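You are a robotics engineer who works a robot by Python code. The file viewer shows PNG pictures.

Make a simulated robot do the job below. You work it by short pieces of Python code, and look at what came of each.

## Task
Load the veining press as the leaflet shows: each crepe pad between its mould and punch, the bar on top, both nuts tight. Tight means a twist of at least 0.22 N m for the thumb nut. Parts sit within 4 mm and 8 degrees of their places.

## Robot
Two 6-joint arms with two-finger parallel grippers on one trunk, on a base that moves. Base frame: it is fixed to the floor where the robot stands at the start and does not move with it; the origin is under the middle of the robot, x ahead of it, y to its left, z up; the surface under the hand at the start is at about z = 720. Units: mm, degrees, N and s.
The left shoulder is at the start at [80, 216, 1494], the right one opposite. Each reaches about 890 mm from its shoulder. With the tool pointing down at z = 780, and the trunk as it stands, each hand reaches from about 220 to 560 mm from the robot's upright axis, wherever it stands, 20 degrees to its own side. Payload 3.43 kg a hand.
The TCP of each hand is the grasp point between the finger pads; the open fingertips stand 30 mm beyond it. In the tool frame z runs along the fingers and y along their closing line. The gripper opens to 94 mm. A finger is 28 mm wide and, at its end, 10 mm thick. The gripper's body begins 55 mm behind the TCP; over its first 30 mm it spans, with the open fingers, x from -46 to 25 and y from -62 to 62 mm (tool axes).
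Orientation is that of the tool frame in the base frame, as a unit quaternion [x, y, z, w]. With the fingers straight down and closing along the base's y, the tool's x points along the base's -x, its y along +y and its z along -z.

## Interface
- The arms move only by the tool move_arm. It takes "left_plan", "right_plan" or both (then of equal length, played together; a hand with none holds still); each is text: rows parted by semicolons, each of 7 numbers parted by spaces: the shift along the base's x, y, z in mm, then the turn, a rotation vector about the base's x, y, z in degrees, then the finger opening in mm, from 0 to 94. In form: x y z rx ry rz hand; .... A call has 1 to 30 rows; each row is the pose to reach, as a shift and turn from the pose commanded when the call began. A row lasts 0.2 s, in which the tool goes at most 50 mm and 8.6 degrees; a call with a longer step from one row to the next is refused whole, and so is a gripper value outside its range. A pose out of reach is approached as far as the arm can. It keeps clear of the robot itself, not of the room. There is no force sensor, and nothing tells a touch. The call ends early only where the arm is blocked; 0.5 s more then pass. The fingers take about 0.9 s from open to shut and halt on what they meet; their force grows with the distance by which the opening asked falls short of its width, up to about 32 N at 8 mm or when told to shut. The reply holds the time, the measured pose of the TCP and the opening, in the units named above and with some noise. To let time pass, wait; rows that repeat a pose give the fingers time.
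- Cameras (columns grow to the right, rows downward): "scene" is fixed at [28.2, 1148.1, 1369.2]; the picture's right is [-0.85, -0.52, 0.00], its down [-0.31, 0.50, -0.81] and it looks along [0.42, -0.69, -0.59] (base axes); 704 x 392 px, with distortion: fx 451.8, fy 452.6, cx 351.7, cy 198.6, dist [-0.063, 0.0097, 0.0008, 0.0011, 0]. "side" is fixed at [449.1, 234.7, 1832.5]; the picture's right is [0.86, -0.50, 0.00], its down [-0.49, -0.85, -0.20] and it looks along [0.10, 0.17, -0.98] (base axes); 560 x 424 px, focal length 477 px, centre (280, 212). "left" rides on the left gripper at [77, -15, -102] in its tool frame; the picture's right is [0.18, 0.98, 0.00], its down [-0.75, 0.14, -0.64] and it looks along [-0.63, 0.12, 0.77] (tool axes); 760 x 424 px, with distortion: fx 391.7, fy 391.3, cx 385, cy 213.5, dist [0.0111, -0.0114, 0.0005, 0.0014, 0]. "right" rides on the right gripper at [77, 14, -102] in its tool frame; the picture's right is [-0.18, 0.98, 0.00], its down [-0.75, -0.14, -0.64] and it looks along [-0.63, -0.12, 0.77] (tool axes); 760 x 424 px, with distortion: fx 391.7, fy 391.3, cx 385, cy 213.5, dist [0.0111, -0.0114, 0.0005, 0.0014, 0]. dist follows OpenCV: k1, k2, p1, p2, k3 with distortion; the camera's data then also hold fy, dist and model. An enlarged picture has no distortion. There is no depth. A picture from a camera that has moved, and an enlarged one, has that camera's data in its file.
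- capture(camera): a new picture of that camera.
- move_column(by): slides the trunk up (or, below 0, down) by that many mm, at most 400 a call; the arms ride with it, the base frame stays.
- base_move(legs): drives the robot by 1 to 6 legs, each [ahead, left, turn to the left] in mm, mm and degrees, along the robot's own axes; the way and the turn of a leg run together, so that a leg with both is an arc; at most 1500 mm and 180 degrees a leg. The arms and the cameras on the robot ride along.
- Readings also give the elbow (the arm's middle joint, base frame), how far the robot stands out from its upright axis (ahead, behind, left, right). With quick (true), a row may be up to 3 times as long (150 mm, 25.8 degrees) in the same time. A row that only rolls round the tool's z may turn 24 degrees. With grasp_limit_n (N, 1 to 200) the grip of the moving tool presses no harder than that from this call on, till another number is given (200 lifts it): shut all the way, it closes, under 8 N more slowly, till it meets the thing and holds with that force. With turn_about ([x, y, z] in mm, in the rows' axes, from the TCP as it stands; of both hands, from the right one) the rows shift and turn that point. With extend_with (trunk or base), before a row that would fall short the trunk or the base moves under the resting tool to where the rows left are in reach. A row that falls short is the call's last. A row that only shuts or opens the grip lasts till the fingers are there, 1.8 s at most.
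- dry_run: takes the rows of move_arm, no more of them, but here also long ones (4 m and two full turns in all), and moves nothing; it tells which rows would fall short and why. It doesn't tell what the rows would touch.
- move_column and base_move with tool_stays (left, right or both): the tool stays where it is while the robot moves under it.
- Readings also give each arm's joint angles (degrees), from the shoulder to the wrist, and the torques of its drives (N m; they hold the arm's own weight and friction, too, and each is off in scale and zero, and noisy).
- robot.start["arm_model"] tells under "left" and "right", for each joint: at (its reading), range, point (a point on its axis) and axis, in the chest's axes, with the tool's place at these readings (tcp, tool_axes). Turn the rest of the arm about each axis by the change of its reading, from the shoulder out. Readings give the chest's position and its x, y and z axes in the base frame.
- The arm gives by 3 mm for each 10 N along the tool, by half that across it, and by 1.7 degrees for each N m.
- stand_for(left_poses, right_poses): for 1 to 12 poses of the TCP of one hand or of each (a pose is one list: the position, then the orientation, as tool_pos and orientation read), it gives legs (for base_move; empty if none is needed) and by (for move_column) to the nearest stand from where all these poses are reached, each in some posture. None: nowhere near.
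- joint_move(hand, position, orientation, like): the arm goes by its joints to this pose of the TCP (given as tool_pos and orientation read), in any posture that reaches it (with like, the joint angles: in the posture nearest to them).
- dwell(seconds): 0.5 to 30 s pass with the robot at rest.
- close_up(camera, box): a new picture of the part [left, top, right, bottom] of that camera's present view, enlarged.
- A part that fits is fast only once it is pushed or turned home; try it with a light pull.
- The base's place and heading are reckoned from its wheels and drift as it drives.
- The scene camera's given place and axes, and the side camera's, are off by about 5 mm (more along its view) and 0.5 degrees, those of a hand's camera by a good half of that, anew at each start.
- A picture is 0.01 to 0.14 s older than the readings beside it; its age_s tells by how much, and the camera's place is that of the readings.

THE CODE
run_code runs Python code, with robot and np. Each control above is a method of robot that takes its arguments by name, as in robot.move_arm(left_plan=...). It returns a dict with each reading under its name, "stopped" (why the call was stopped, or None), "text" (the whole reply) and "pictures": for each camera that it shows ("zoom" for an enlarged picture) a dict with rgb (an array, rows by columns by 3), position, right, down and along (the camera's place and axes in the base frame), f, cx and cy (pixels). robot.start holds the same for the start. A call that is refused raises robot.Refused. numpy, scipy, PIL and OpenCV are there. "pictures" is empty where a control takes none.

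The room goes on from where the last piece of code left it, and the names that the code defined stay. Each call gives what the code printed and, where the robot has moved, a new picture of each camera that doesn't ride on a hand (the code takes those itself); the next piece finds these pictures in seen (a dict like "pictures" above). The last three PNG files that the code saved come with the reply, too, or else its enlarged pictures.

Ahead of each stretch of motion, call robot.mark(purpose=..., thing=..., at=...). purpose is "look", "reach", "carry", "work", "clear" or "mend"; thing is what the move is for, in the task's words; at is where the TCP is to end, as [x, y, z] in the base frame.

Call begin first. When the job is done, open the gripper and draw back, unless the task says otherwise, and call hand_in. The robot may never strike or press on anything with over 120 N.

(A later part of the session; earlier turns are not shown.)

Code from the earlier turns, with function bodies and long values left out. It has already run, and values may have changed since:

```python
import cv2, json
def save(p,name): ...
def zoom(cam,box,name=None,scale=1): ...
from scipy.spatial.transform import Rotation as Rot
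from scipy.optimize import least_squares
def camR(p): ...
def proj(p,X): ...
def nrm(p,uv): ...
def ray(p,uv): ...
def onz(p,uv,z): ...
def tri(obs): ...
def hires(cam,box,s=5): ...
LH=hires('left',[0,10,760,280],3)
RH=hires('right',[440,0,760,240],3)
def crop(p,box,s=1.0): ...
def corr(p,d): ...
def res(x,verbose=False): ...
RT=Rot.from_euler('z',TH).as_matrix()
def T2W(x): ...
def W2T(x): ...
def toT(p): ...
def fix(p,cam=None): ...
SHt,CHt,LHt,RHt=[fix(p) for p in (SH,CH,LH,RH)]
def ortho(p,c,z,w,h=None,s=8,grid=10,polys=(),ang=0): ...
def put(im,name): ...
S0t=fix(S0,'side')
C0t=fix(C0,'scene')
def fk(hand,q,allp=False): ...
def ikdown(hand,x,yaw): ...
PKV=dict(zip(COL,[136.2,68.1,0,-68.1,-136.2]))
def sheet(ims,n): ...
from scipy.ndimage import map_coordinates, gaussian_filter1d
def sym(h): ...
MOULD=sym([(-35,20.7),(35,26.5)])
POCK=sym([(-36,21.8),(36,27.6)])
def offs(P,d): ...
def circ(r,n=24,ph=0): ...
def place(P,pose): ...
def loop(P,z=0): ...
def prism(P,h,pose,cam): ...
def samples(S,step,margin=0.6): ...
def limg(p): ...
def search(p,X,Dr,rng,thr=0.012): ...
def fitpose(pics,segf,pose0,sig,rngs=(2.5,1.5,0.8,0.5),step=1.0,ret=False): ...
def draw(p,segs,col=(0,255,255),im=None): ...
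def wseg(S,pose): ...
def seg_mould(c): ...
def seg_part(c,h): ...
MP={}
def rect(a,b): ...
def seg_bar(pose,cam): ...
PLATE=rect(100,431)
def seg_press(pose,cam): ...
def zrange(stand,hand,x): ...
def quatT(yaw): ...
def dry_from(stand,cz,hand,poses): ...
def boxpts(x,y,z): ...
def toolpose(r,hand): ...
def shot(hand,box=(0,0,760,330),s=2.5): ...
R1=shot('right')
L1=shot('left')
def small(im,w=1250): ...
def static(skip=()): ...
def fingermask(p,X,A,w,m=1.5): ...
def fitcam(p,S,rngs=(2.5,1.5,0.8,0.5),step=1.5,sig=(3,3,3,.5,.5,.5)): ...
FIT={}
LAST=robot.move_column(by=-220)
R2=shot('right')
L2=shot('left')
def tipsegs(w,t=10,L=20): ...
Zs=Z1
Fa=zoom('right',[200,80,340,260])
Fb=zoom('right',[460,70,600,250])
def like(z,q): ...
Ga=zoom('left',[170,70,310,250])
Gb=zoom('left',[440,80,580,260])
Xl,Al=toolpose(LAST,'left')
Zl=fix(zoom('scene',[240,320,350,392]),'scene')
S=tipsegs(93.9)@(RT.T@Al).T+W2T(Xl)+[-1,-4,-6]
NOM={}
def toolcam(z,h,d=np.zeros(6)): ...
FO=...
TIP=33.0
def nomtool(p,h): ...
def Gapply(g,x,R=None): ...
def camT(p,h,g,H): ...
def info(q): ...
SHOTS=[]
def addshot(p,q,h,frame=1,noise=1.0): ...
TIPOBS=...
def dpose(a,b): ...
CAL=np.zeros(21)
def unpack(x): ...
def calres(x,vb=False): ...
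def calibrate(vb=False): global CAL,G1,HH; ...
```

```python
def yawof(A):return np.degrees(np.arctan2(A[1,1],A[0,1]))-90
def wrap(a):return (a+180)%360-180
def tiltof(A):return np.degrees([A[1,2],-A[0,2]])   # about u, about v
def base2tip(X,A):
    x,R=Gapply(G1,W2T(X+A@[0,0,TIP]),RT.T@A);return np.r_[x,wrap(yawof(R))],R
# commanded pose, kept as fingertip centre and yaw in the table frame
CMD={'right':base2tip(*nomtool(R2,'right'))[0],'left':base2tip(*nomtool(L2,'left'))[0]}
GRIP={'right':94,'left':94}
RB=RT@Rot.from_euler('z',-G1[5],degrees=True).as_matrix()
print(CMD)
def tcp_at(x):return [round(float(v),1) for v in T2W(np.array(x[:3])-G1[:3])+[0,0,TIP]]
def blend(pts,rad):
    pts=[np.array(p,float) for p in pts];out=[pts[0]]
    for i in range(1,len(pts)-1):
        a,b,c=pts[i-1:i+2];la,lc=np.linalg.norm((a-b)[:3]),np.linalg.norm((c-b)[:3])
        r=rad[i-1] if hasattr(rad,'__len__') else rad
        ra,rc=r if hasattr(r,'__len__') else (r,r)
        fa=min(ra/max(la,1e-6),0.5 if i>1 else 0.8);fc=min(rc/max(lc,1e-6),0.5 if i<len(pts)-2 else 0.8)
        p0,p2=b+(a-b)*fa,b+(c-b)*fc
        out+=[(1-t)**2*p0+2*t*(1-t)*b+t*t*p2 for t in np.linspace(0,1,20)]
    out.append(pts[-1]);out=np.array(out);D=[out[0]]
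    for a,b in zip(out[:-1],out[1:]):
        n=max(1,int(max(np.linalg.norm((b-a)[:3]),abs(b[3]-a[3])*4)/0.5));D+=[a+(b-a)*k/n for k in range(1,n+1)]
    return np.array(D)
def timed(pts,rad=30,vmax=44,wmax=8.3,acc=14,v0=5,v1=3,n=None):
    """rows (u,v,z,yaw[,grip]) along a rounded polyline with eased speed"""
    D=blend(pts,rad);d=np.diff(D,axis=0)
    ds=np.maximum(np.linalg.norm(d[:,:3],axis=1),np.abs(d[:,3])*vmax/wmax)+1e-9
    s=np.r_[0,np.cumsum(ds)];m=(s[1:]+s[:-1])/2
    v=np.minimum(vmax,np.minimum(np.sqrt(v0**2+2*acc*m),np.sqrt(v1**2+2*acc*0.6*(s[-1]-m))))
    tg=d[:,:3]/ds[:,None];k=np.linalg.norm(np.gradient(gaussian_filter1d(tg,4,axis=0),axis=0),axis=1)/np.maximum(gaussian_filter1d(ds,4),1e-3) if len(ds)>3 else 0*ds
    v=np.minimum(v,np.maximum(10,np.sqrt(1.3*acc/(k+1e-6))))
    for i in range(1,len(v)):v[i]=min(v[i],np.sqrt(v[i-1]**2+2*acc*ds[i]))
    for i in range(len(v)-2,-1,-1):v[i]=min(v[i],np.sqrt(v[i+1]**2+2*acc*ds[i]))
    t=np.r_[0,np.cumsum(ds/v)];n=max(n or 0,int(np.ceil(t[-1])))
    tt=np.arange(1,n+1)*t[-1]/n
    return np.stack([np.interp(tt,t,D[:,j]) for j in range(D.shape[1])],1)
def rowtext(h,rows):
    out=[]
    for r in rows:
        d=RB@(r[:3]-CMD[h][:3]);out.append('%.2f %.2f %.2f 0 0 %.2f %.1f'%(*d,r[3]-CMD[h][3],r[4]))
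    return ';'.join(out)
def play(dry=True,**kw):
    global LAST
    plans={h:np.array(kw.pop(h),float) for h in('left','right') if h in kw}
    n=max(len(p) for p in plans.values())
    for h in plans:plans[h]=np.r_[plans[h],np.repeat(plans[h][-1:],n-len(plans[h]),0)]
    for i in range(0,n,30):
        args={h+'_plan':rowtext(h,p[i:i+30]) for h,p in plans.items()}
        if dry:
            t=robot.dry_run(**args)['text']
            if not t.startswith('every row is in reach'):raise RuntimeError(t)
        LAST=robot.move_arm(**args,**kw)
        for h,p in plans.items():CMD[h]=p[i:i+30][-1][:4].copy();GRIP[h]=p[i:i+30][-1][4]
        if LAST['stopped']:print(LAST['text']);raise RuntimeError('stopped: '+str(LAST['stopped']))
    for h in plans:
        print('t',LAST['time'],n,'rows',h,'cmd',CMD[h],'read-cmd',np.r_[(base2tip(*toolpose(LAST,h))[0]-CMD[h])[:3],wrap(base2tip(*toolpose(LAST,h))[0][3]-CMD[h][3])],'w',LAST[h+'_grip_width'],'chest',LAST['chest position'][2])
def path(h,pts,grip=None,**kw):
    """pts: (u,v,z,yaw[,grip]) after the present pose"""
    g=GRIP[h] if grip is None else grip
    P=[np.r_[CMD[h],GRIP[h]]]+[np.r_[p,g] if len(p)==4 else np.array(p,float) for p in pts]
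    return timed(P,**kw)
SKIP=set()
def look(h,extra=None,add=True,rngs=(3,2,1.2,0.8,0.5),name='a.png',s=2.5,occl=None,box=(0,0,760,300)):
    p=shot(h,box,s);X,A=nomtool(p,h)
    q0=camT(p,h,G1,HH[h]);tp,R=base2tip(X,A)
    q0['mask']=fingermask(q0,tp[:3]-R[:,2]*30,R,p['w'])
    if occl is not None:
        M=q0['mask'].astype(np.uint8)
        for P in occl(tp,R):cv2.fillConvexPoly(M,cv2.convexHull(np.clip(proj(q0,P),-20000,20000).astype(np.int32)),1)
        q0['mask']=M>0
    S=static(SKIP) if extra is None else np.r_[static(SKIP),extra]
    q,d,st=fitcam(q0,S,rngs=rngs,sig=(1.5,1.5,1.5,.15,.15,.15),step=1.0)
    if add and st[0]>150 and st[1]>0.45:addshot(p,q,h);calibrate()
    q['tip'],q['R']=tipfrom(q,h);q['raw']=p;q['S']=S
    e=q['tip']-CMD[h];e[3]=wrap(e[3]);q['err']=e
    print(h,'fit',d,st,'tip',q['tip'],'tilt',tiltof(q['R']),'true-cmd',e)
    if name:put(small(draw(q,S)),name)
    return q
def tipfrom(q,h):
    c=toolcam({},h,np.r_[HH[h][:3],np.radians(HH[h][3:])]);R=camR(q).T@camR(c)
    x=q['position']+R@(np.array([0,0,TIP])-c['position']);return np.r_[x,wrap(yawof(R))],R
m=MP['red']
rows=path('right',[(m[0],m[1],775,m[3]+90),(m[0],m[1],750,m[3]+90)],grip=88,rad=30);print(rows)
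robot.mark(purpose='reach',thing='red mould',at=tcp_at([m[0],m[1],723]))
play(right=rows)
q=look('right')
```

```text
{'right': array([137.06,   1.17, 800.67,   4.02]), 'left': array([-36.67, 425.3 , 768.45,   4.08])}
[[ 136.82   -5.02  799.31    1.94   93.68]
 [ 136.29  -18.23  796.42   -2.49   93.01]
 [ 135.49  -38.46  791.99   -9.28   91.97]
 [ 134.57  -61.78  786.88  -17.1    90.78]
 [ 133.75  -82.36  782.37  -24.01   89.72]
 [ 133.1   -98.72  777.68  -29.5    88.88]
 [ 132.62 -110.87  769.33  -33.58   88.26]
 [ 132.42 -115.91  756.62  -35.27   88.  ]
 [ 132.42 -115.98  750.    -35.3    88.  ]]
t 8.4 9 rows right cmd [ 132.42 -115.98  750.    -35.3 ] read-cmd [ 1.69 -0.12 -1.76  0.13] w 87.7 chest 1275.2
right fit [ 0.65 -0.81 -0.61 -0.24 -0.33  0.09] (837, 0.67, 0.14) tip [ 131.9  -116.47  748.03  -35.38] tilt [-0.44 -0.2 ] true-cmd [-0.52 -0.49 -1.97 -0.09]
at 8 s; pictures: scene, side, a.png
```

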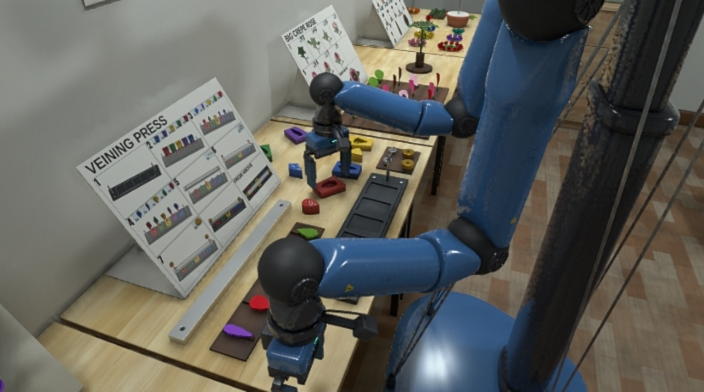

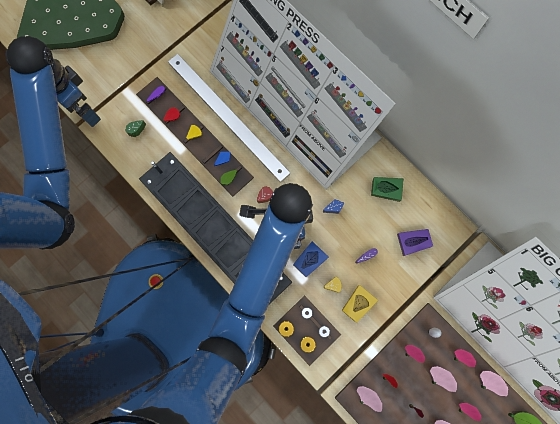

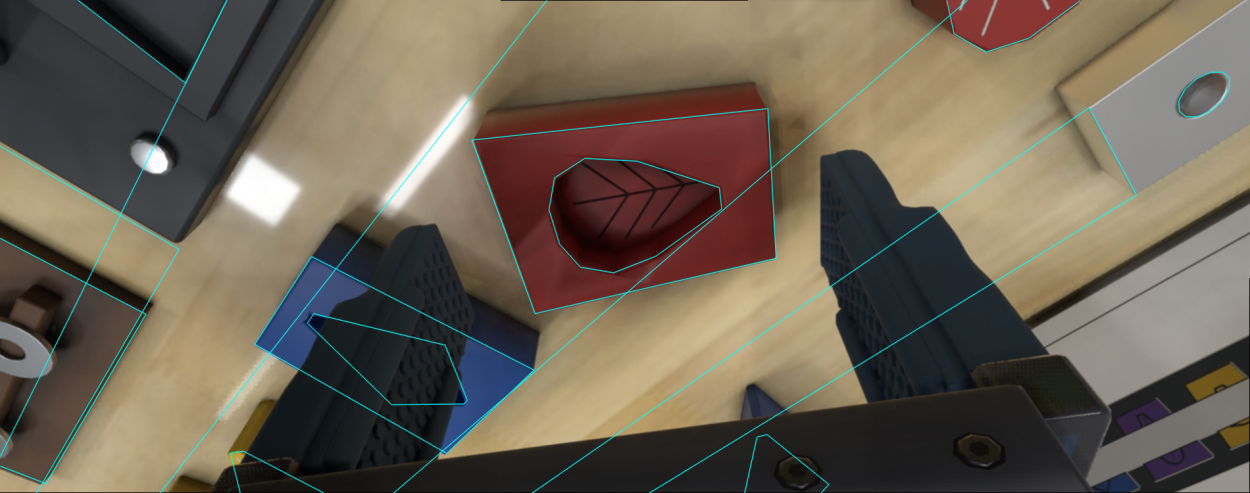

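```python
def draw(p,segs,col=(0,255,255),im=None):
    im=np.ascontiguousarray(p['rgb'].copy()) if im is None else im
    al=camR(p)[2]
    for a,b in segs:
        da,db=(a-p['position'])@al,(b-p['position'])@al
        if max(da,db)<30:continue
        if da<30:a=a+(b-a)*(30-da)/(db-da)
        elif db<30:b=b+(a-b)*(30-db)/(da-db)
        uv=proj(p,[a,b])-0.5
        if np.abs(uv).max()<1e5:cv2.line(im,tuple(np.round(uv[0]*16).astype(int).tolist()),tuple(np.round(uv[1]*16).astype(int).tolist()),col,1,cv2.LINE_AA,4)
    return im
def fixedview(cam,x,half=70):
    b=C0t if cam=='scene' else S0t
    uv=proj(b,x)[0];k=b['f']/((np.array(x)-b['position'])@camR(b)[2]);H,W=b['rgb'].shape[:2]
    hw=max(half*k,W/12);hh=hw*H/W
    cx=np.clip(uv[0],hw,W-hw);cy=np.clip(uv[1],hh,H-hh)
    return fix(zoom(cam,[float(v) for v in(cx-hw,cy-hh,cx+hw,cy+hh)]),cam)
def up(p,s=1.7):return crop(p,[0,0,p['rgb'].shape[1],p['rgb'].shape[0]],s)
def tipsT(q,w):return (tipsegs(w+1.2)-[0,0,30])@q['R'].T+q['tip'][:3]
Z=up(fixedview('scene',q['tip'][:3]))
put(draw(Z,np.r_[tipsT(q,87.7),wseg(loop(MOULD),MP['red'])]),'a.png')
print(LAST['text'])
```

```text
time: 8.4
left_tool_pos: [268.8, 877.7, 801.8]
left_orientation: [-0.149, 0.989, 0.0, 0.0]
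left_grip_width: 93.9
left_joint angles: [45.6, -0.8, 0.0, 115.0, 0.0, -114.2, -45.5]
left_joint torques: [0.69, 6.06, -0.01, 9.83, -0.02, -0.05, -0.05]
left_elbow: [128.5, 609.7, 912.3]
right_tool_pos: [558.8, 389.2, 783.3]
right_orientation: [0.192, 0.981, -0.001, 0.002]
right_grip_width: 87.7
right_joint angles: [-18.1, 5.8, 0.0, 103.6, -0.3, -109.4, 57.3]
right_joint torques: [-0.65, 11.51, 0.29, 7.03, 0.17, -0.02, -0.09]
right_elbow: [301.2, 209.1, 914.7]
right joints allow a turn about the tool's z of: [110.0, -230.0]
trunk travel left (down, up): [-606.0, 234.0]
robot x, y, heading: [100.7, 349.8, 17.4]
stands out: [497.0, 406.0, 518.0, 376.0]
chest position: [101.8, 350.4, 1275.2]
chest axes: [[0.9561, 0.2932, -0.0002], [-0.2932, 0.9561, 0.0], [0.0002, 0.0001, 1.0]]
at 8 s; pictures: a.png
```

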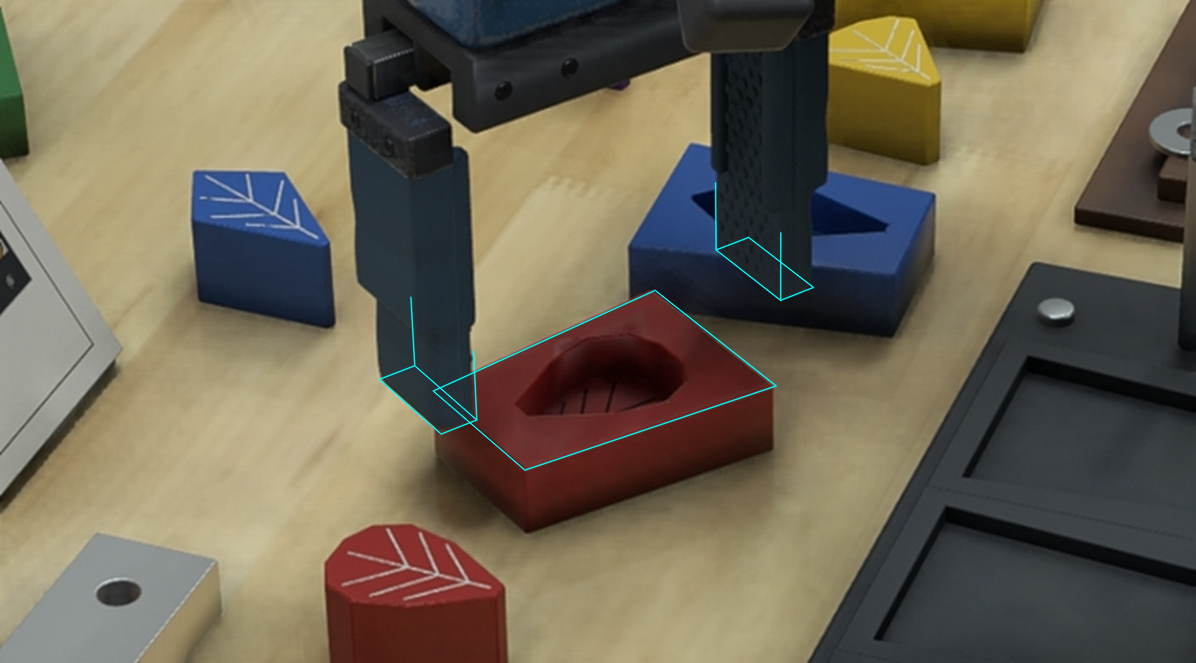

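```python
ERR={'right':q['err'].copy(),'left':np.zeros(4)}
def aim(h,x):return np.array(x,float)-ERR[h]
def shut(rows,w=0):return np.r_[rows,[np.r_[rows[-1][:4],w]]]
g=aim('right',[m[0],m[1],723,m[3]+90])
play(right=shut(path('right',[g])),grasp_limit_n=15)
def inhand(q,pose):
    """part pose (u,v,z,yaw) relative to the fingertips, in the hand's level axes"""
    return np.r_[Rot.from_euler('z',-q['tip'][3],degrees=True).apply(pose[:3]-q['tip'][:3]),wrap(pose[3]-q['tip'][3])]
def held(tip,rel):return np.r_[tip[:3]+Rot.from_euler('z',tip[3],degrees=True).apply(rel[:3]),tip[3]+rel[3]]
def tipfor(pose,rel,near):
    y=near+wrap(pose[3]-rel[3]-near);return np.r_[np.array(pose[:3])-Rot.from_euler('z',y,degrees=True).apply(rel[:3]),y]
SKIP.add('mred')
def occ_part(P,h,rel):
    def f(tp,R):
        pose=held(tp,rel);Q=offs(P,2.5);return [np.r_[place(Q,pose)+[0,0,2],place(Q,pose)-[0,0,h+2]]]
    return f
rel=np.array([0,0,10,-90.])
q=look('right',occl=occ_part(MOULD,18,rel),name=None)
def unocc(q):
    o=dict(q);o['mask']=fingermask(q,q['tip'][:3]-q['R'][:,2]*30,q['R'],q['raw']['w']);return o
pose,s=fitpose([unocc(q)],seg_mould('red'),held(q['tip'],rel),[3,3,2,3]);rel=inhand(q,pose);print(pose,s,rel)
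put(small(draw(q,np.r_[q['S'],wseg(seg_mould('red')(pose,q),pose)])),'a.png')
```

```text
t 11.0 4 rows right cmd [ 132.94 -115.49  724.97  -35.21] read-cmd [ 1.98 -0.43 -0.93  0.02] w 69.7 chest 1275.3
right fit [ 0.6   0.22  0.52  0.05 -0.44  0.08] (421, 0.75, 0.11) tip [ 134.11 -115.62  724.69  -35.4 ] tilt [-0.34  0.08] true-cmd [ 1.17 -0.13 -0.27 -0.2 ]
[ 133.71 -115.65  732.35 -125.29] (248, 0.81, 0.07) [ -0.31  -0.25   7.66 -89.88]
at 11 s; pictures: scene, side, a.png
```

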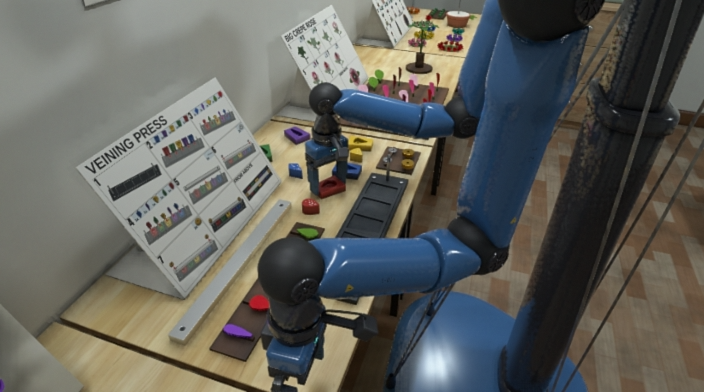

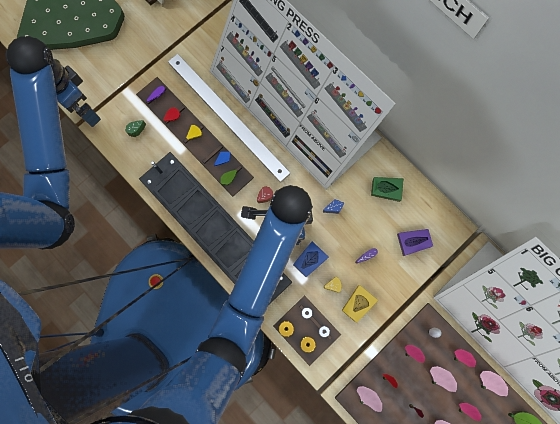

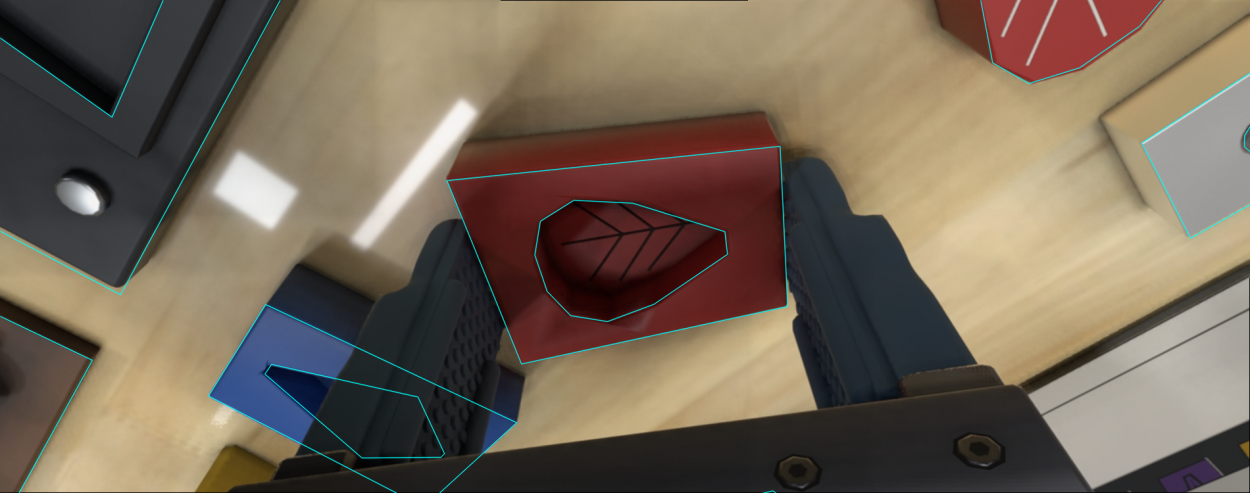

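```python
REL=rel.copy();REL[2]=8.2
ERR['right']=np.array([0.3,-0.3,-1.0,-0.1])
tgt=np.array([0,PKV['red'],745,0.]);t=aim('right',tipfor(tgt,REL,90));c=CMD['right']
rows=path('right',[(c[0],c[1],760,c[3]),(t[0],t[1],760,t[3]),(t[0],t[1],t[2]+9.5,t[3])],rad=[(22,30),(30,8)])
robot.mark(purpose='carry',thing='red mould',at=tcp_at(t))
play(right=rows)
def check_held(h,segf,P,hh,REL,tgt,extra=None,name='a.png',sigz=1.0):
    q=look(h,occl=occ_part(P,hh,REL),extra=extra,name=None)
    pose,s=fitpose([unocc(q)],segf,held(q['tip'],REL),[3,3,sigz,3]);rel=inhand(q,pose)
    d=pose-tgt;d[3]=wrap(d[3])
    print('held',pose,s,'rel',rel,'off target',d)
    put(small(draw(q,np.r_[q['S'],wseg(segf(pose,q),pose)])),name)
    return q,pose,d
q,pose,d=check_held('right',seg_mould('red'),MOULD,18,REL,tgt)
```

```text
t 15.5 20 rows right cmd [ -0.55 136.81 747.3   89.98] read-cmd [ 1.6  -0.28 -1.65 -0.39] w 69.7 chest 1275.3
right fit [ 1.57 -0.67 -1.29  0.14 -0.23 -0.37] (562, 0.88, 0.11) tip [  0.06 136.51 745.06  89.93] tilt [-0.18 -0.05] true-cmd [ 0.61 -0.3  -2.24 -0.05]
held [ -0.02 135.6  753.79  -0.01] (239, 0.82, 0.04) rel [ -0.91   0.08   8.73 -89.94] off target [-0.02 -0.6   8.79 -0.01]
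at 15 s; pictures: scene, side, a.png
```

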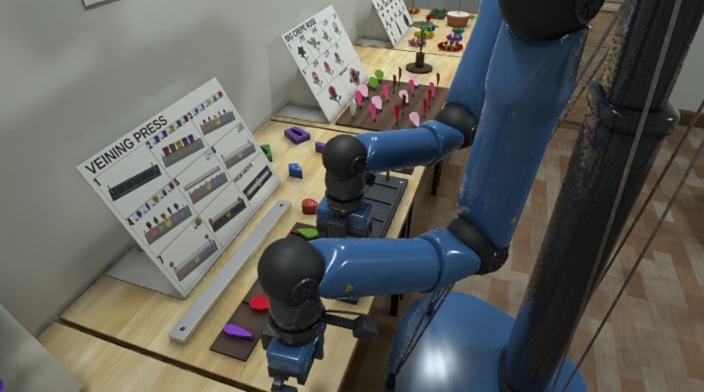

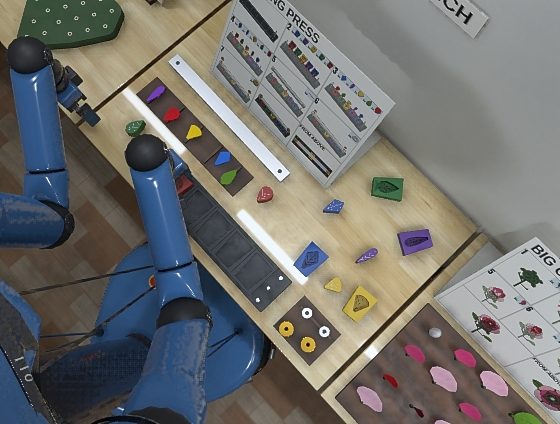

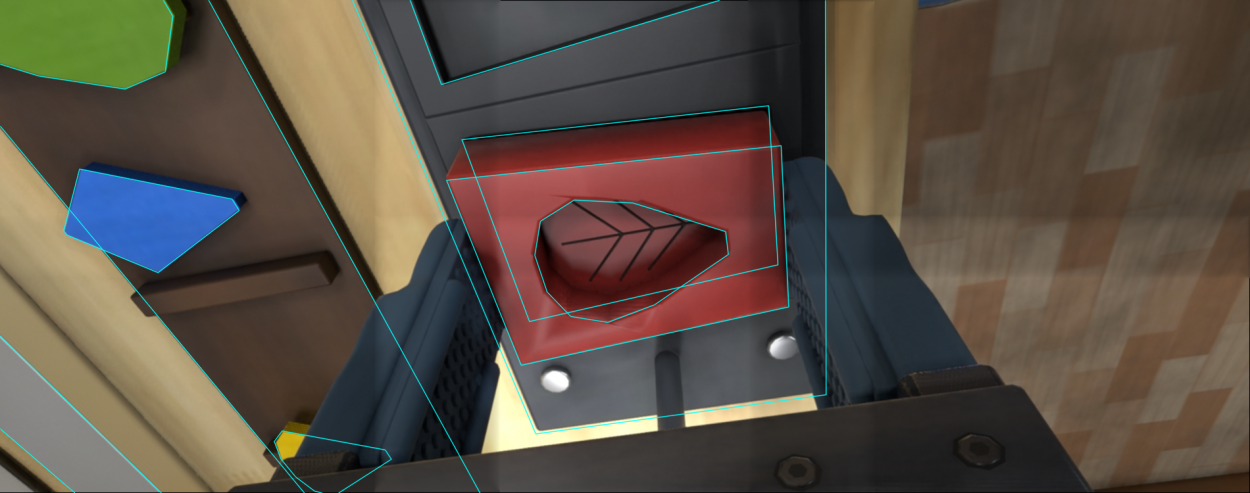

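```python
t=CMD['right']+[0,0.35,-9.8,0]
play(right=path('right',[t],acc=6,v0=3,v1=1.5))
q,pose,d=check_held('right',seg_mould('red'),MOULD,18,REL,tgt,sigz=0.1)
```

```text
t 16.1 3 rows right cmd [ -0.55 137.16 737.5   89.98] read-cmd [ 1.33 -0.39  1.58 -0.35] w 69.7 chest 1275.3
right fit [ 1.45 -0.08  0.42  0.32 -0.17 -0.32] (538, 0.89, 0.1) tip [ -0.61 137.14 737.93  89.91] tilt [-0.11 -0.23] true-cmd [-0.06 -0.01  0.43 -0.07]
held [ -0.71 136.39 746.33   0.06] (230, 0.84, 0.07) rel [ -0.75   0.1    8.39 -89.85] off target [-0.71  0.19  1.33  0.06]
at 16 s; pictures: scene, side, a.png
```

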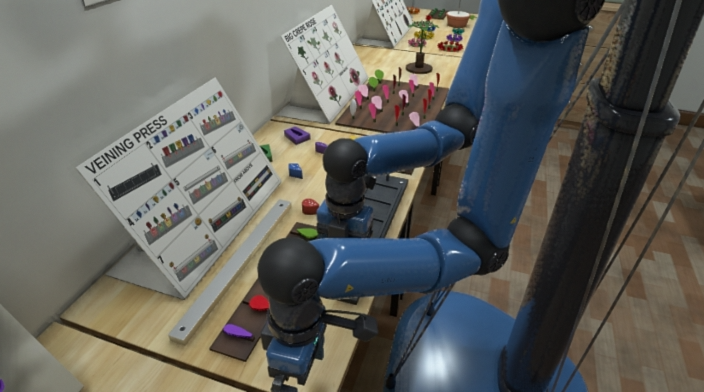

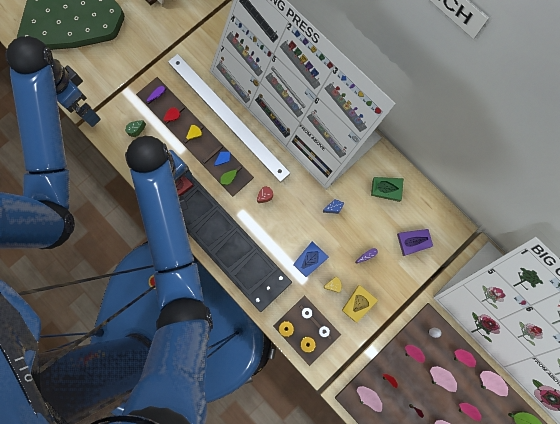

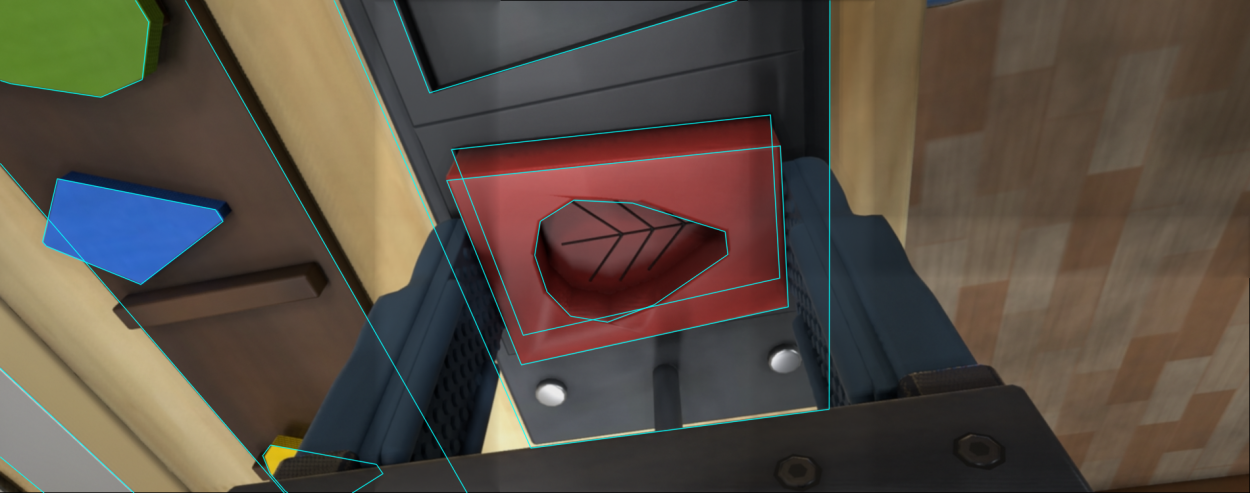

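```python
print(q['raw']['sd'],LAST['right_joint torques'])
def release(h,w,up,**kw):
    c=CMD[h].copy();GRIP[h]=w
    return np.r_[[np.r_[c,w]],path(h,[c+[0,0,up,0]],**kw)]
robot.mark(purpose='clear',thing='red mould',at=tcp_at(CMD['right']+[0,0,22,0]))
play(right=release('right',88,22))
def check_placed(h,segf,tgt,P,hh,name='a.png',sig=(2,2,3,2,2,2)):
    q=look(h,occl=lambda tp,R:occ_part(P,hh,np.zeros(4))(np.array(tgt,float),R),name=None)
    pose,s=fitpose([unocc(q)],segf,np.r_[tgt,0,0],sig)
    print('placed',pose,s,'off',pose[:4]-tgt)
    put(small(draw(q,np.r_[q['S'],wseg(segf(pose,q),pose)])),name)
    return q,pose
q,pose=check_placed('right',seg_mould('red'),tgt,MOULD,18)
print(q['raw']['sd'],LAST['right_joint torques'])
```

```text
[0. 0. 0. 0. 0. 0. 0. 0. 0. 0. 0. 0.] [-0.88, 13.16, 0.53, 5.71, 0.04, 0.19, -0.04]
t 18.0 4 rows right cmd [ -0.55 137.16 759.5   89.98] read-cmd [ 1.6  -1.72 -1.76  0.34] w 88.0 chest 1275.2
right fit [-1.18  0.62 -0.57 -0.12  0.3   0.09] (848, 0.66, 0.12) tip [  0.1  136.62 758.06  90.38] tilt [0.31 0.11] true-cmd [ 0.64 -0.54 -1.44  0.4 ]
placed [ -0.24 136.01 747.78   0.41   0.42   0.28] (313, 0.87, 0.04) off [-0.24 -0.19  2.78  0.41]
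[0. 0. 0. 0. 0. 0. 0. 0. 0. 0. 0. 0.] [-1.14, 15.16, -0.11, 7.44, 0.12, -0.05, -0.09]
at 18 s; pictures: scene, side, a.png
```

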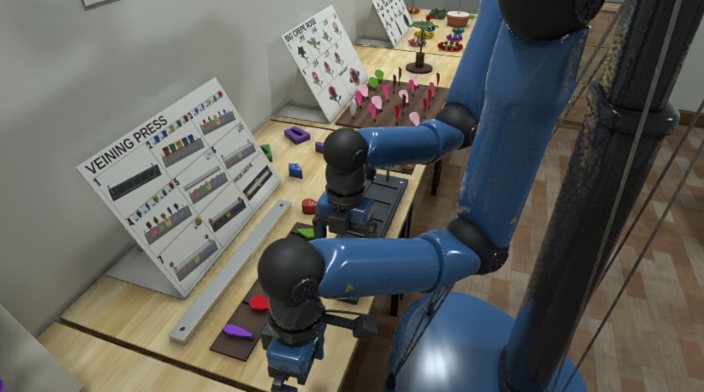

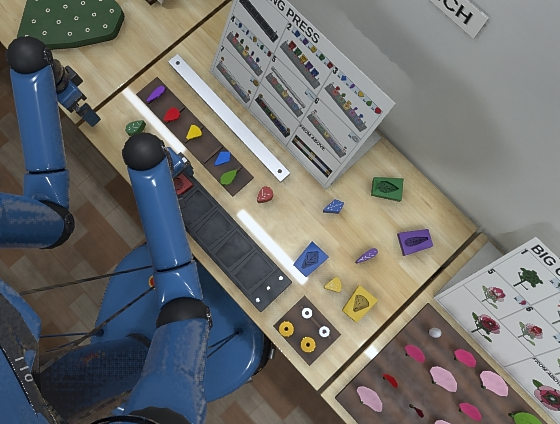

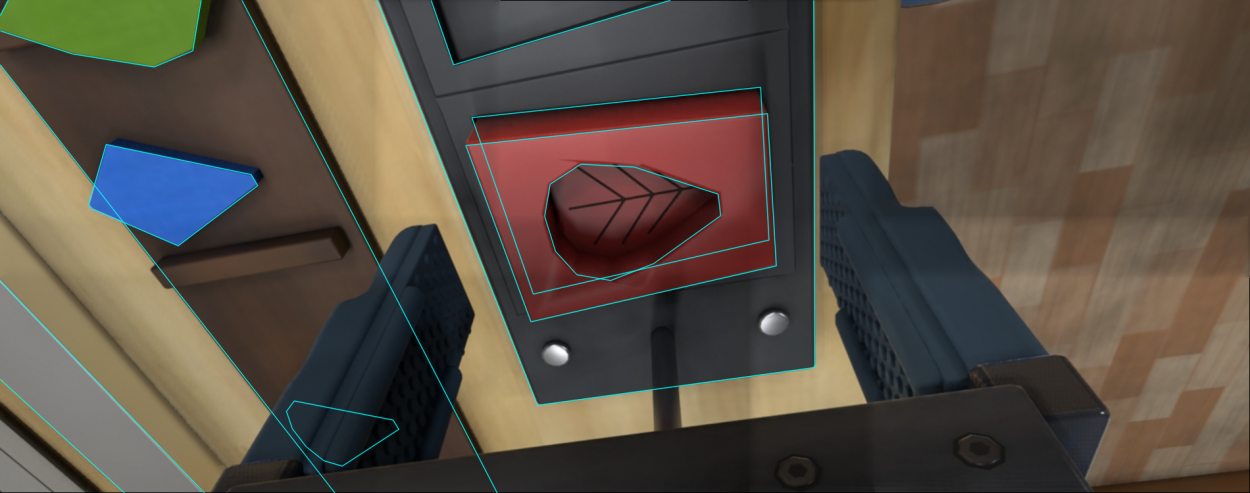

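```python
uv=proj(CHt,[0,-136,730])[0]
Z=crop(CHt,[uv[0]-150,uv[1]-110,uv[0]+190,uv[1]+80],3.6)
im=draw(Z,wseg(loop(POCK),[0,-136.2,732.25,0]));im=draw(Z,wseg(loop(POCK)[1:2],[0,-136.2,728.3,0]),(255,0,0),im);im=draw(Z,wseg(loop(POCK)[:1],[0,-136.2,728.3,0]),(255,0,0),im)
put(im,'a.png')
uv=proj(CHt,[0,200,727])[0]
Z=crop(CHt,[uv[0]-190,uv[1]-120,uv[0]+190,uv[1]+110],3.3)
im=draw(Z,wseg(loop(PLATE),[0,0,727,0]));im=draw(Z,wseg(loop(PLATE),[0,0,715,0]),(255,0,0),im);im=draw(Z,wseg(loop(rect(86,340.6)),[0,0,732.25,0]),(255,255,0),im);im=draw(Z,wseg(loop(rect(86,340.6)),[0,0,727,0]),(0,255,0),im)
put(im,'b.png')
```

```text
at 18 s; pictures: a.png, b.png
```

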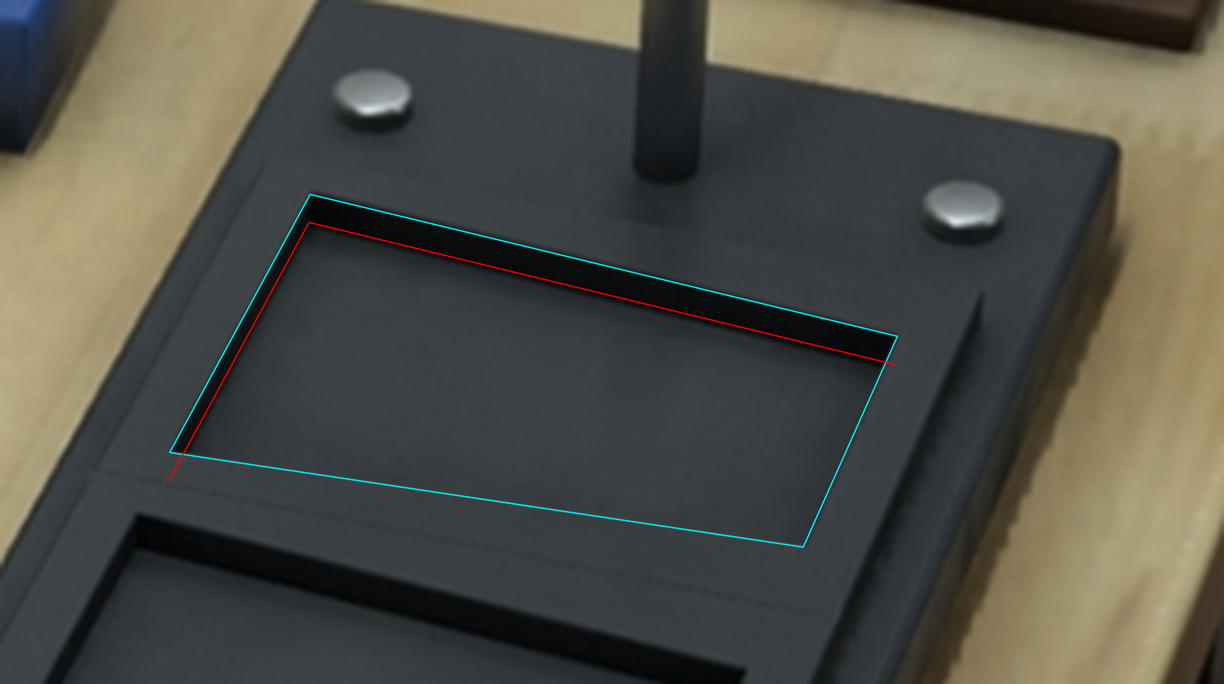

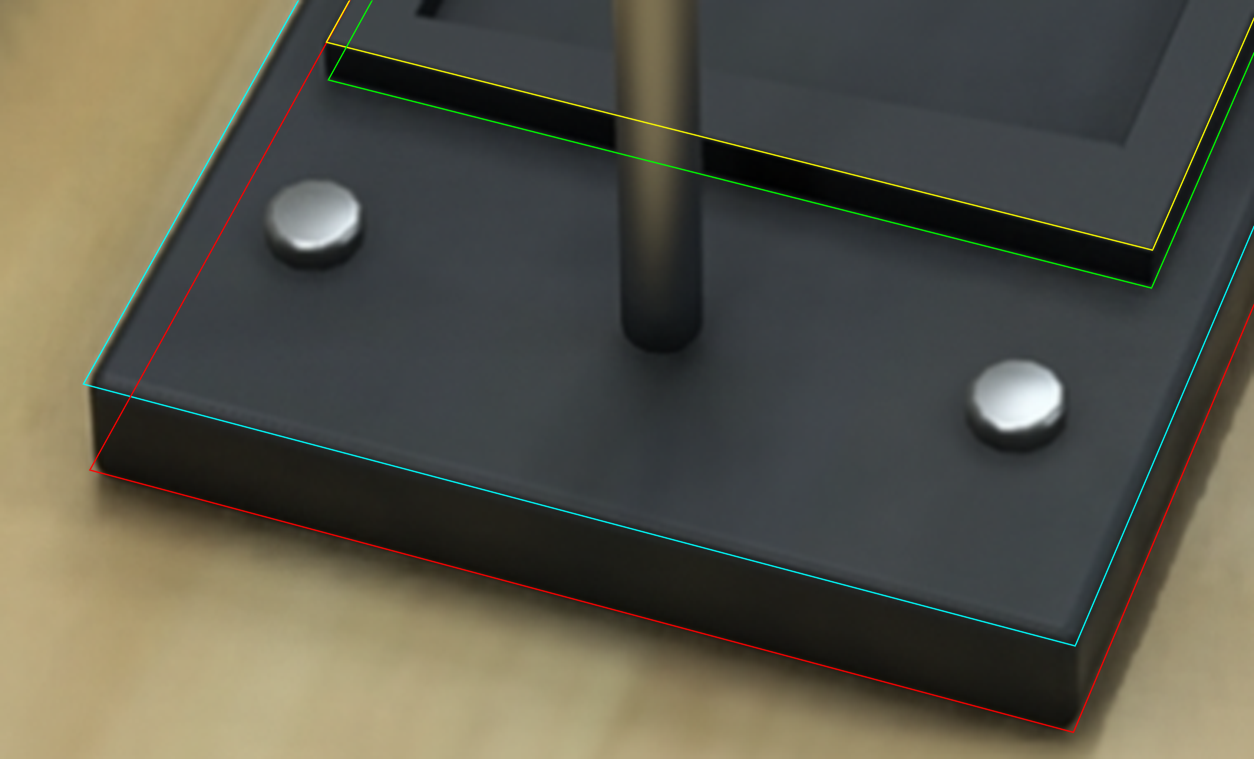

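```python
ZM=745.8
ERR['right']=np.array([0.5,-0.3,-1.3,0])
m=MP['green'];g=aim('right',[m[0],m[1],724,m[3]+90]);c=CMD['right']
rows=path('right',[(230,-215,772,52),(g[0],g[1],765,g[3]),g],grip=88,rad=[70,(35,25)])
robot.mark(purpose='reach',thing='green mould',at=tcp_at(g))
play(right=shut(rows),grasp_limit_n=15)
SKIP.add('mgreen')
REL=np.array([0,0,9,-90.])
q,pose,d=check_held('right',seg_mould('green'),MOULD,18,REL,MP['green'])
Z=fixedview('side',[0,136,745],60)
pose,s=fitpose([Z],seg_mould('red'),[0,136.2,ZM,0],[2,2,.1,2]);print(pose,s)
put(ortho(Z,(0,136),ZM,100,s=7,polys=[place(MOULD,pose)]),'b.png')
```

```text
t 23.3 18 rows right cmd [ 367.39 -208.57  725.3    39.01] read-cmd [-0.37 -3.67 -1.19 -0.16] w 70.0 chest 1275.3
numpy/_core/fromnumeric.py:3860: RuntimeWarning: Mean of empty slice.
  return _methods._mean(a, axis=axis, dtype=dtype,
numpy/_core/_methods.py:144: RuntimeWarning: invalid value encountered in scalar divide
  ret = ret.dtype.type(ret / rcount)
right fit [0. 0. 0. 0. 0. 0.] (0, nan, nan) tip [ 366.62 -210.1   723.43   38.76] tilt [0.09 0.08] true-cmd [-0.77 -1.53 -1.87 -0.25]
held [ 369.19 -208.48  731.37  -51.28] (257, 0.82, 0.05) rel [  3.01  -0.34   7.94 -90.03] off target [ 1.3   0.39 -1.63 -0.29]
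[ -0.41 136.61 745.81   0.34] (331, 0.76, 0.1)
at 23 s; pictures: scene, side, a.png, b.png
```

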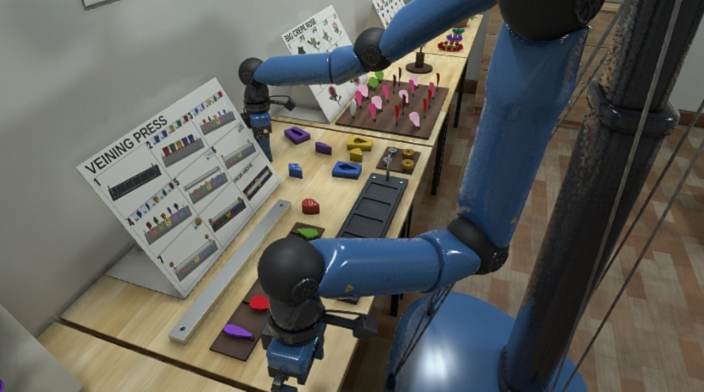

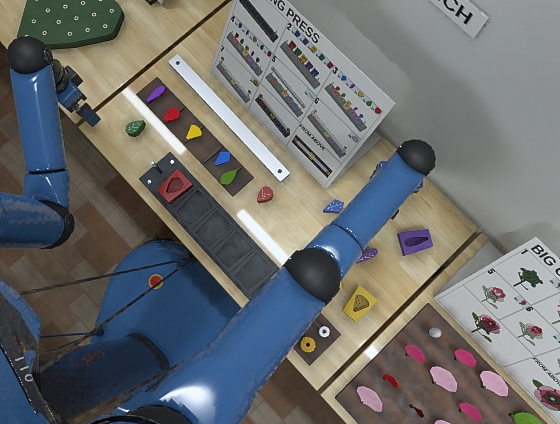

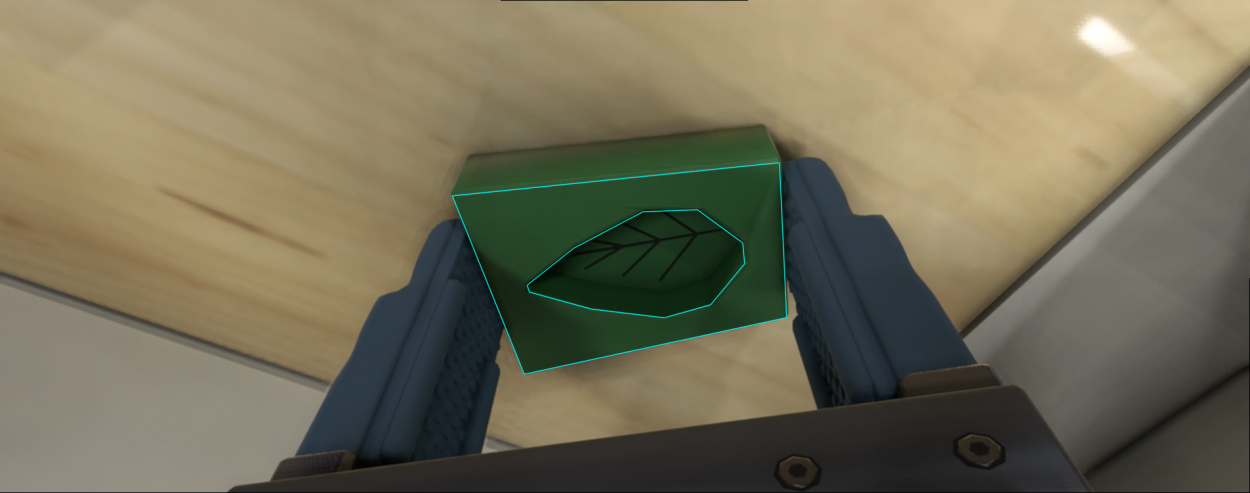

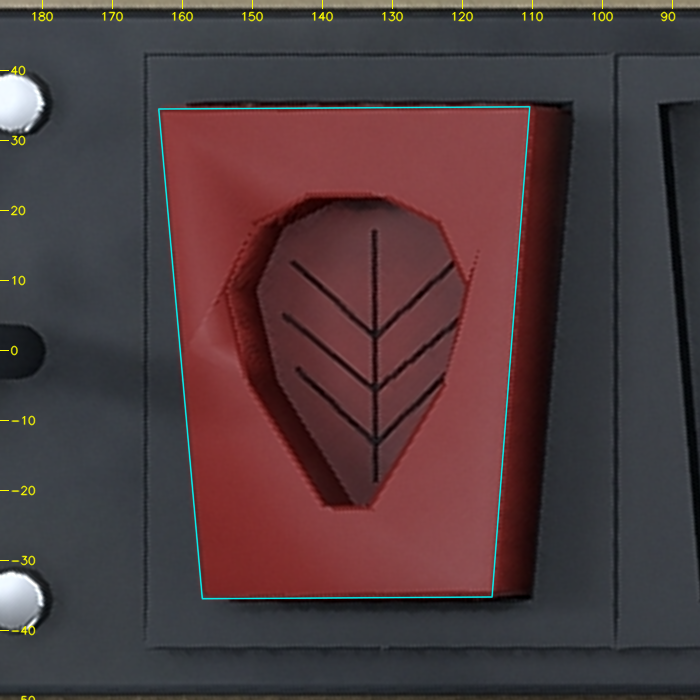

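```python
REL=inhand(q,pose_g) if False else np.array([2.8,-0.25,8.3,-90.0])
MP['red']=np.array([-0.41,136.5,ZM,0.34]);SKIP.discard('mred');SKIP.add('kred')
ERR['right']=np.array([0.5,-0.4,-1.9,0])
tgt=np.array([0,PKV['green'],ZM,0.]);t=aim('right',tipfor(tgt,REL,90));c=CMD['right']
rows=path('right',[(c[0],c[1],764,c[3]),(230,-212,764,52),(t[0],t[1],762,t[3]),(t[0],t[1],t[2]+9,t[3])],rad=[(24,35),70,(30,8)])
robot.mark(purpose='carry',thing='green mould',at=tcp_at(t))
play(right=rows)
q,pose,d=check_held('right',seg_mould('green'),MOULD,18,REL,tgt,sigz=0.3)
```

```text
t 27.1 17 rows right cmd [ -0.75  65.7  748.4   90.  ] read-cmd [ 3.23 -0.23 -1.26 -0.18] w 70.0 chest 1275.3
right fit [ 1.53 -0.45  0.95 -0.06 -0.06 -0.07] (779, 0.78, 0.08) tip [  0.72  66.2  747.47  89.82] tilt [-0.   -0.06] true-cmd [ 1.47  0.5  -0.93 -0.18]
held [  0.57  68.32 756.72  -0.01] (256, 0.96, 0.1) rel [  2.12   0.15   9.25 -89.83] off target [ 0.57  0.22 10.92 -0.01]
at 27 s; pictures: scene, side, a.png
```

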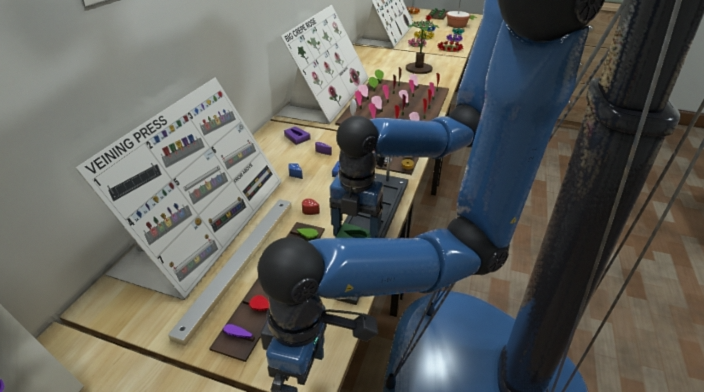

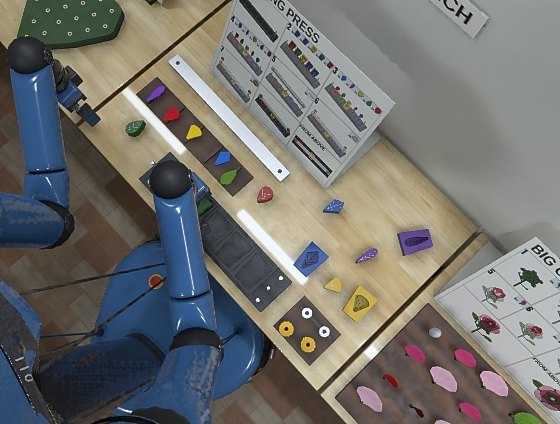

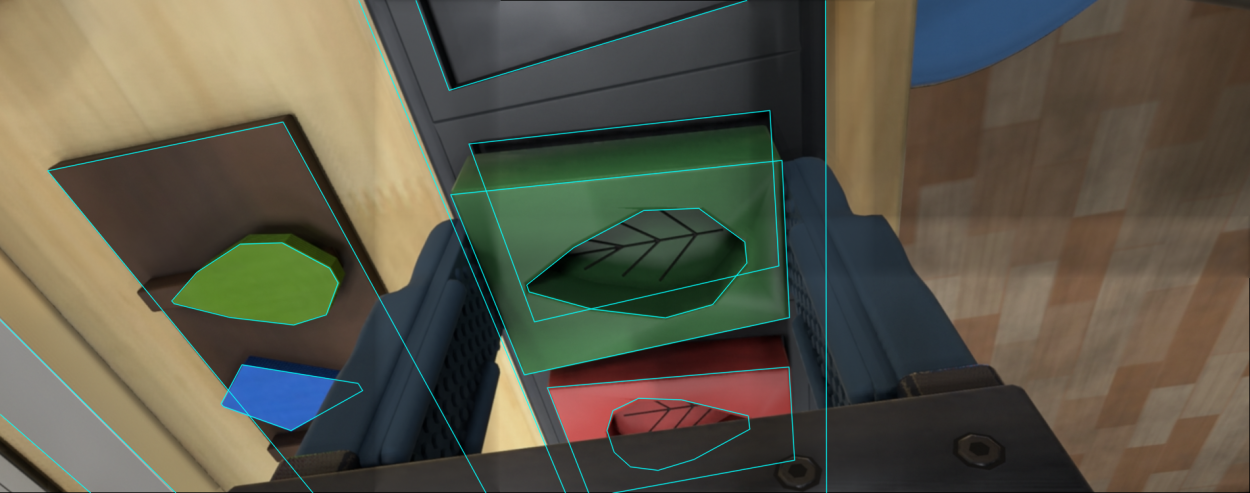

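```python
t=CMD['right']+[-0.3,-0.5,-10.8,0]
play(right=path('right',[t],acc=6,v0=3,v1=1.5))
q,pose,d=check_held('right',seg_mould('green'),MOULD,18,REL,tgt,sigz=0.1);print(LAST['right_joint torques'])
```

```text
t 28.0 3 rows right cmd [ -1.05  65.2  737.6   90.  ] read-cmd [ 1.12  0.01  0.67 -0.03] w 70.0 chest 1275.3
right fit [-0.77 -0.71  2.66 -0.13 -0.37  0.12] (618, 0.76, 0.08) tip [  0.86  67.14 735.91  89.58] tilt [ 0.13 -0.25] true-cmd [ 1.91  1.94 -1.69 -0.42]
held [  0.98  69.57 744.41  -0.34] (259, 0.69, 0.12) rel [  2.43  -0.1    8.5  -89.91] off target [ 0.98  1.47 -1.39 -0.34]
[-0.55, 10.41, 0.1, 6.91, 0.14, -0.06, -0.09]
at 28 s; pictures: scene, side, a.png
```

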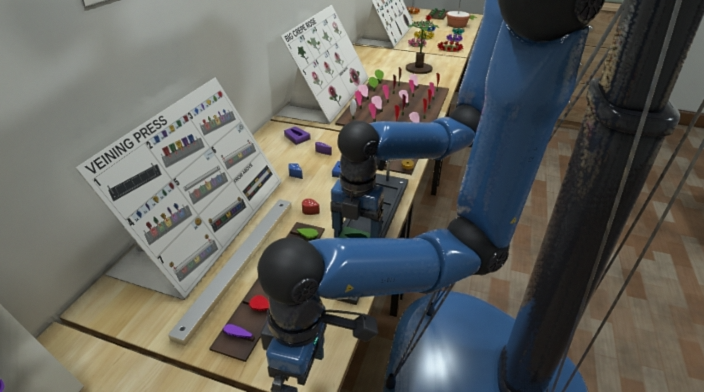

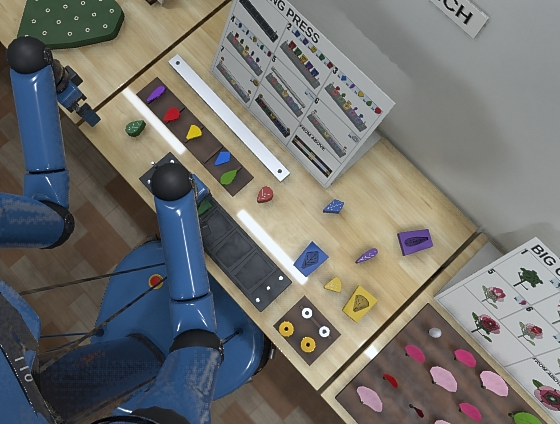

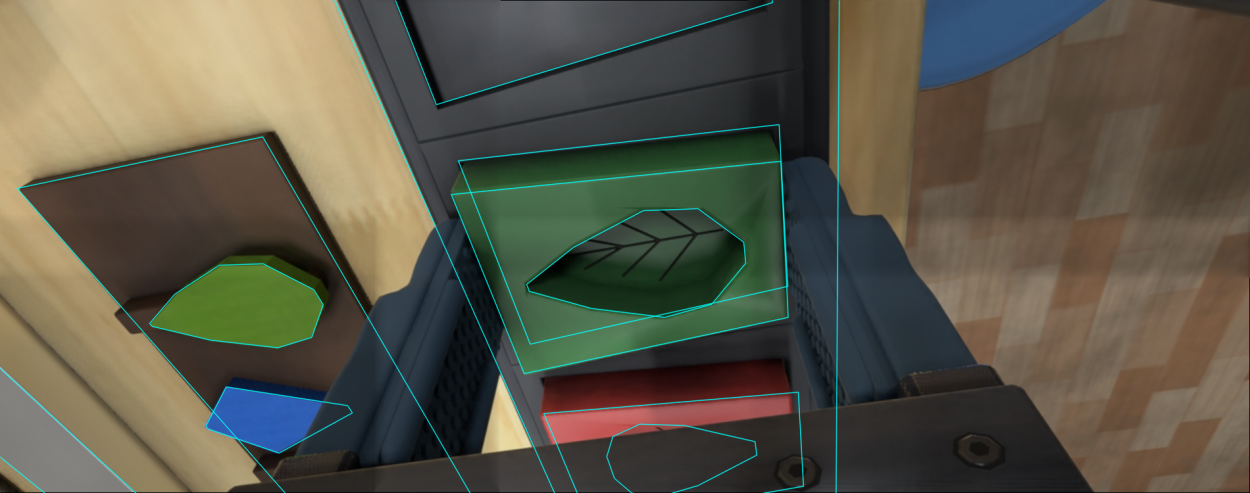

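```python
SHOTS.pop();calibrate()
robot.mark(purpose='clear',thing='green mould',at=tcp_at(CMD['right']+[0,0,22,0]))
play(right=release('right',88,22))
ERR['right']=np.array([0.7,-0.6,-1.3,0])
m=MP['yellow'];g=aim('right',[m[0],m[1],724,m[3]+90]);c=CMD['right']
rows=path('right',[(95,-120,768,93),(g[0],g[1],765,g[3]),g],grip=88,rad=[90,(35,25)])
robot.mark(purpose='reach',thing='yellow mould',at=tcp_at(g))
play(right=shut(rows),grasp_limit_n=15)
SKIP.add('myellow')
REL=np.array([0,0,9,-90.])
q,pose,d=check_held('right',seg_mould('yellow'),MOULD,18,REL,MP['yellow']);REL=inhand(q,pose)
Z=fixedview('side',[0,100,745],75)
pose,s=fitpose([Z],seg_mould('green'),[0,68.1,ZM,0],[2,2,.1,2]);print(pose,s);MP['green']=pose
put(ortho(Z,(0,100),ZM,170,110,s=6,polys=[place(MOULD,pose)]),'b.png')
```

```text
t 29.6 4 rows right cmd [ -1.05  65.2  759.6   90.  ] read-cmd [ 2.2   0.78 -0.33 -0.03] w 87.9 chest 1275.2
t 34.4 16 rows right cmd [ 124.67 -354.71  725.3    96.79] read-cmd [ 1.43 -1.17 -1.38  0.15] w 69.6 chest 1275.2
right fit [ 0.89 -0.64 -0.17  0.15  0.03  0.16] (153, 0.99, 0.02) tip [ 124.13 -356.83  723.41   96.97] tilt [0.04 0.07] true-cmd [-0.54 -2.12 -1.89  0.17]
held [ 123.48 -356.99  734.43    6.71] (243, 0.87, 0.06) rel [ -0.08   0.67  11.02 -90.26] off target [-1.89 -1.68  1.91 -0.08]
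[ -0.58  67.68 745.81  -0.02] (340, 0.74, 0.07)
at 34 s; pictures: scene, side, a.png, b.png
```

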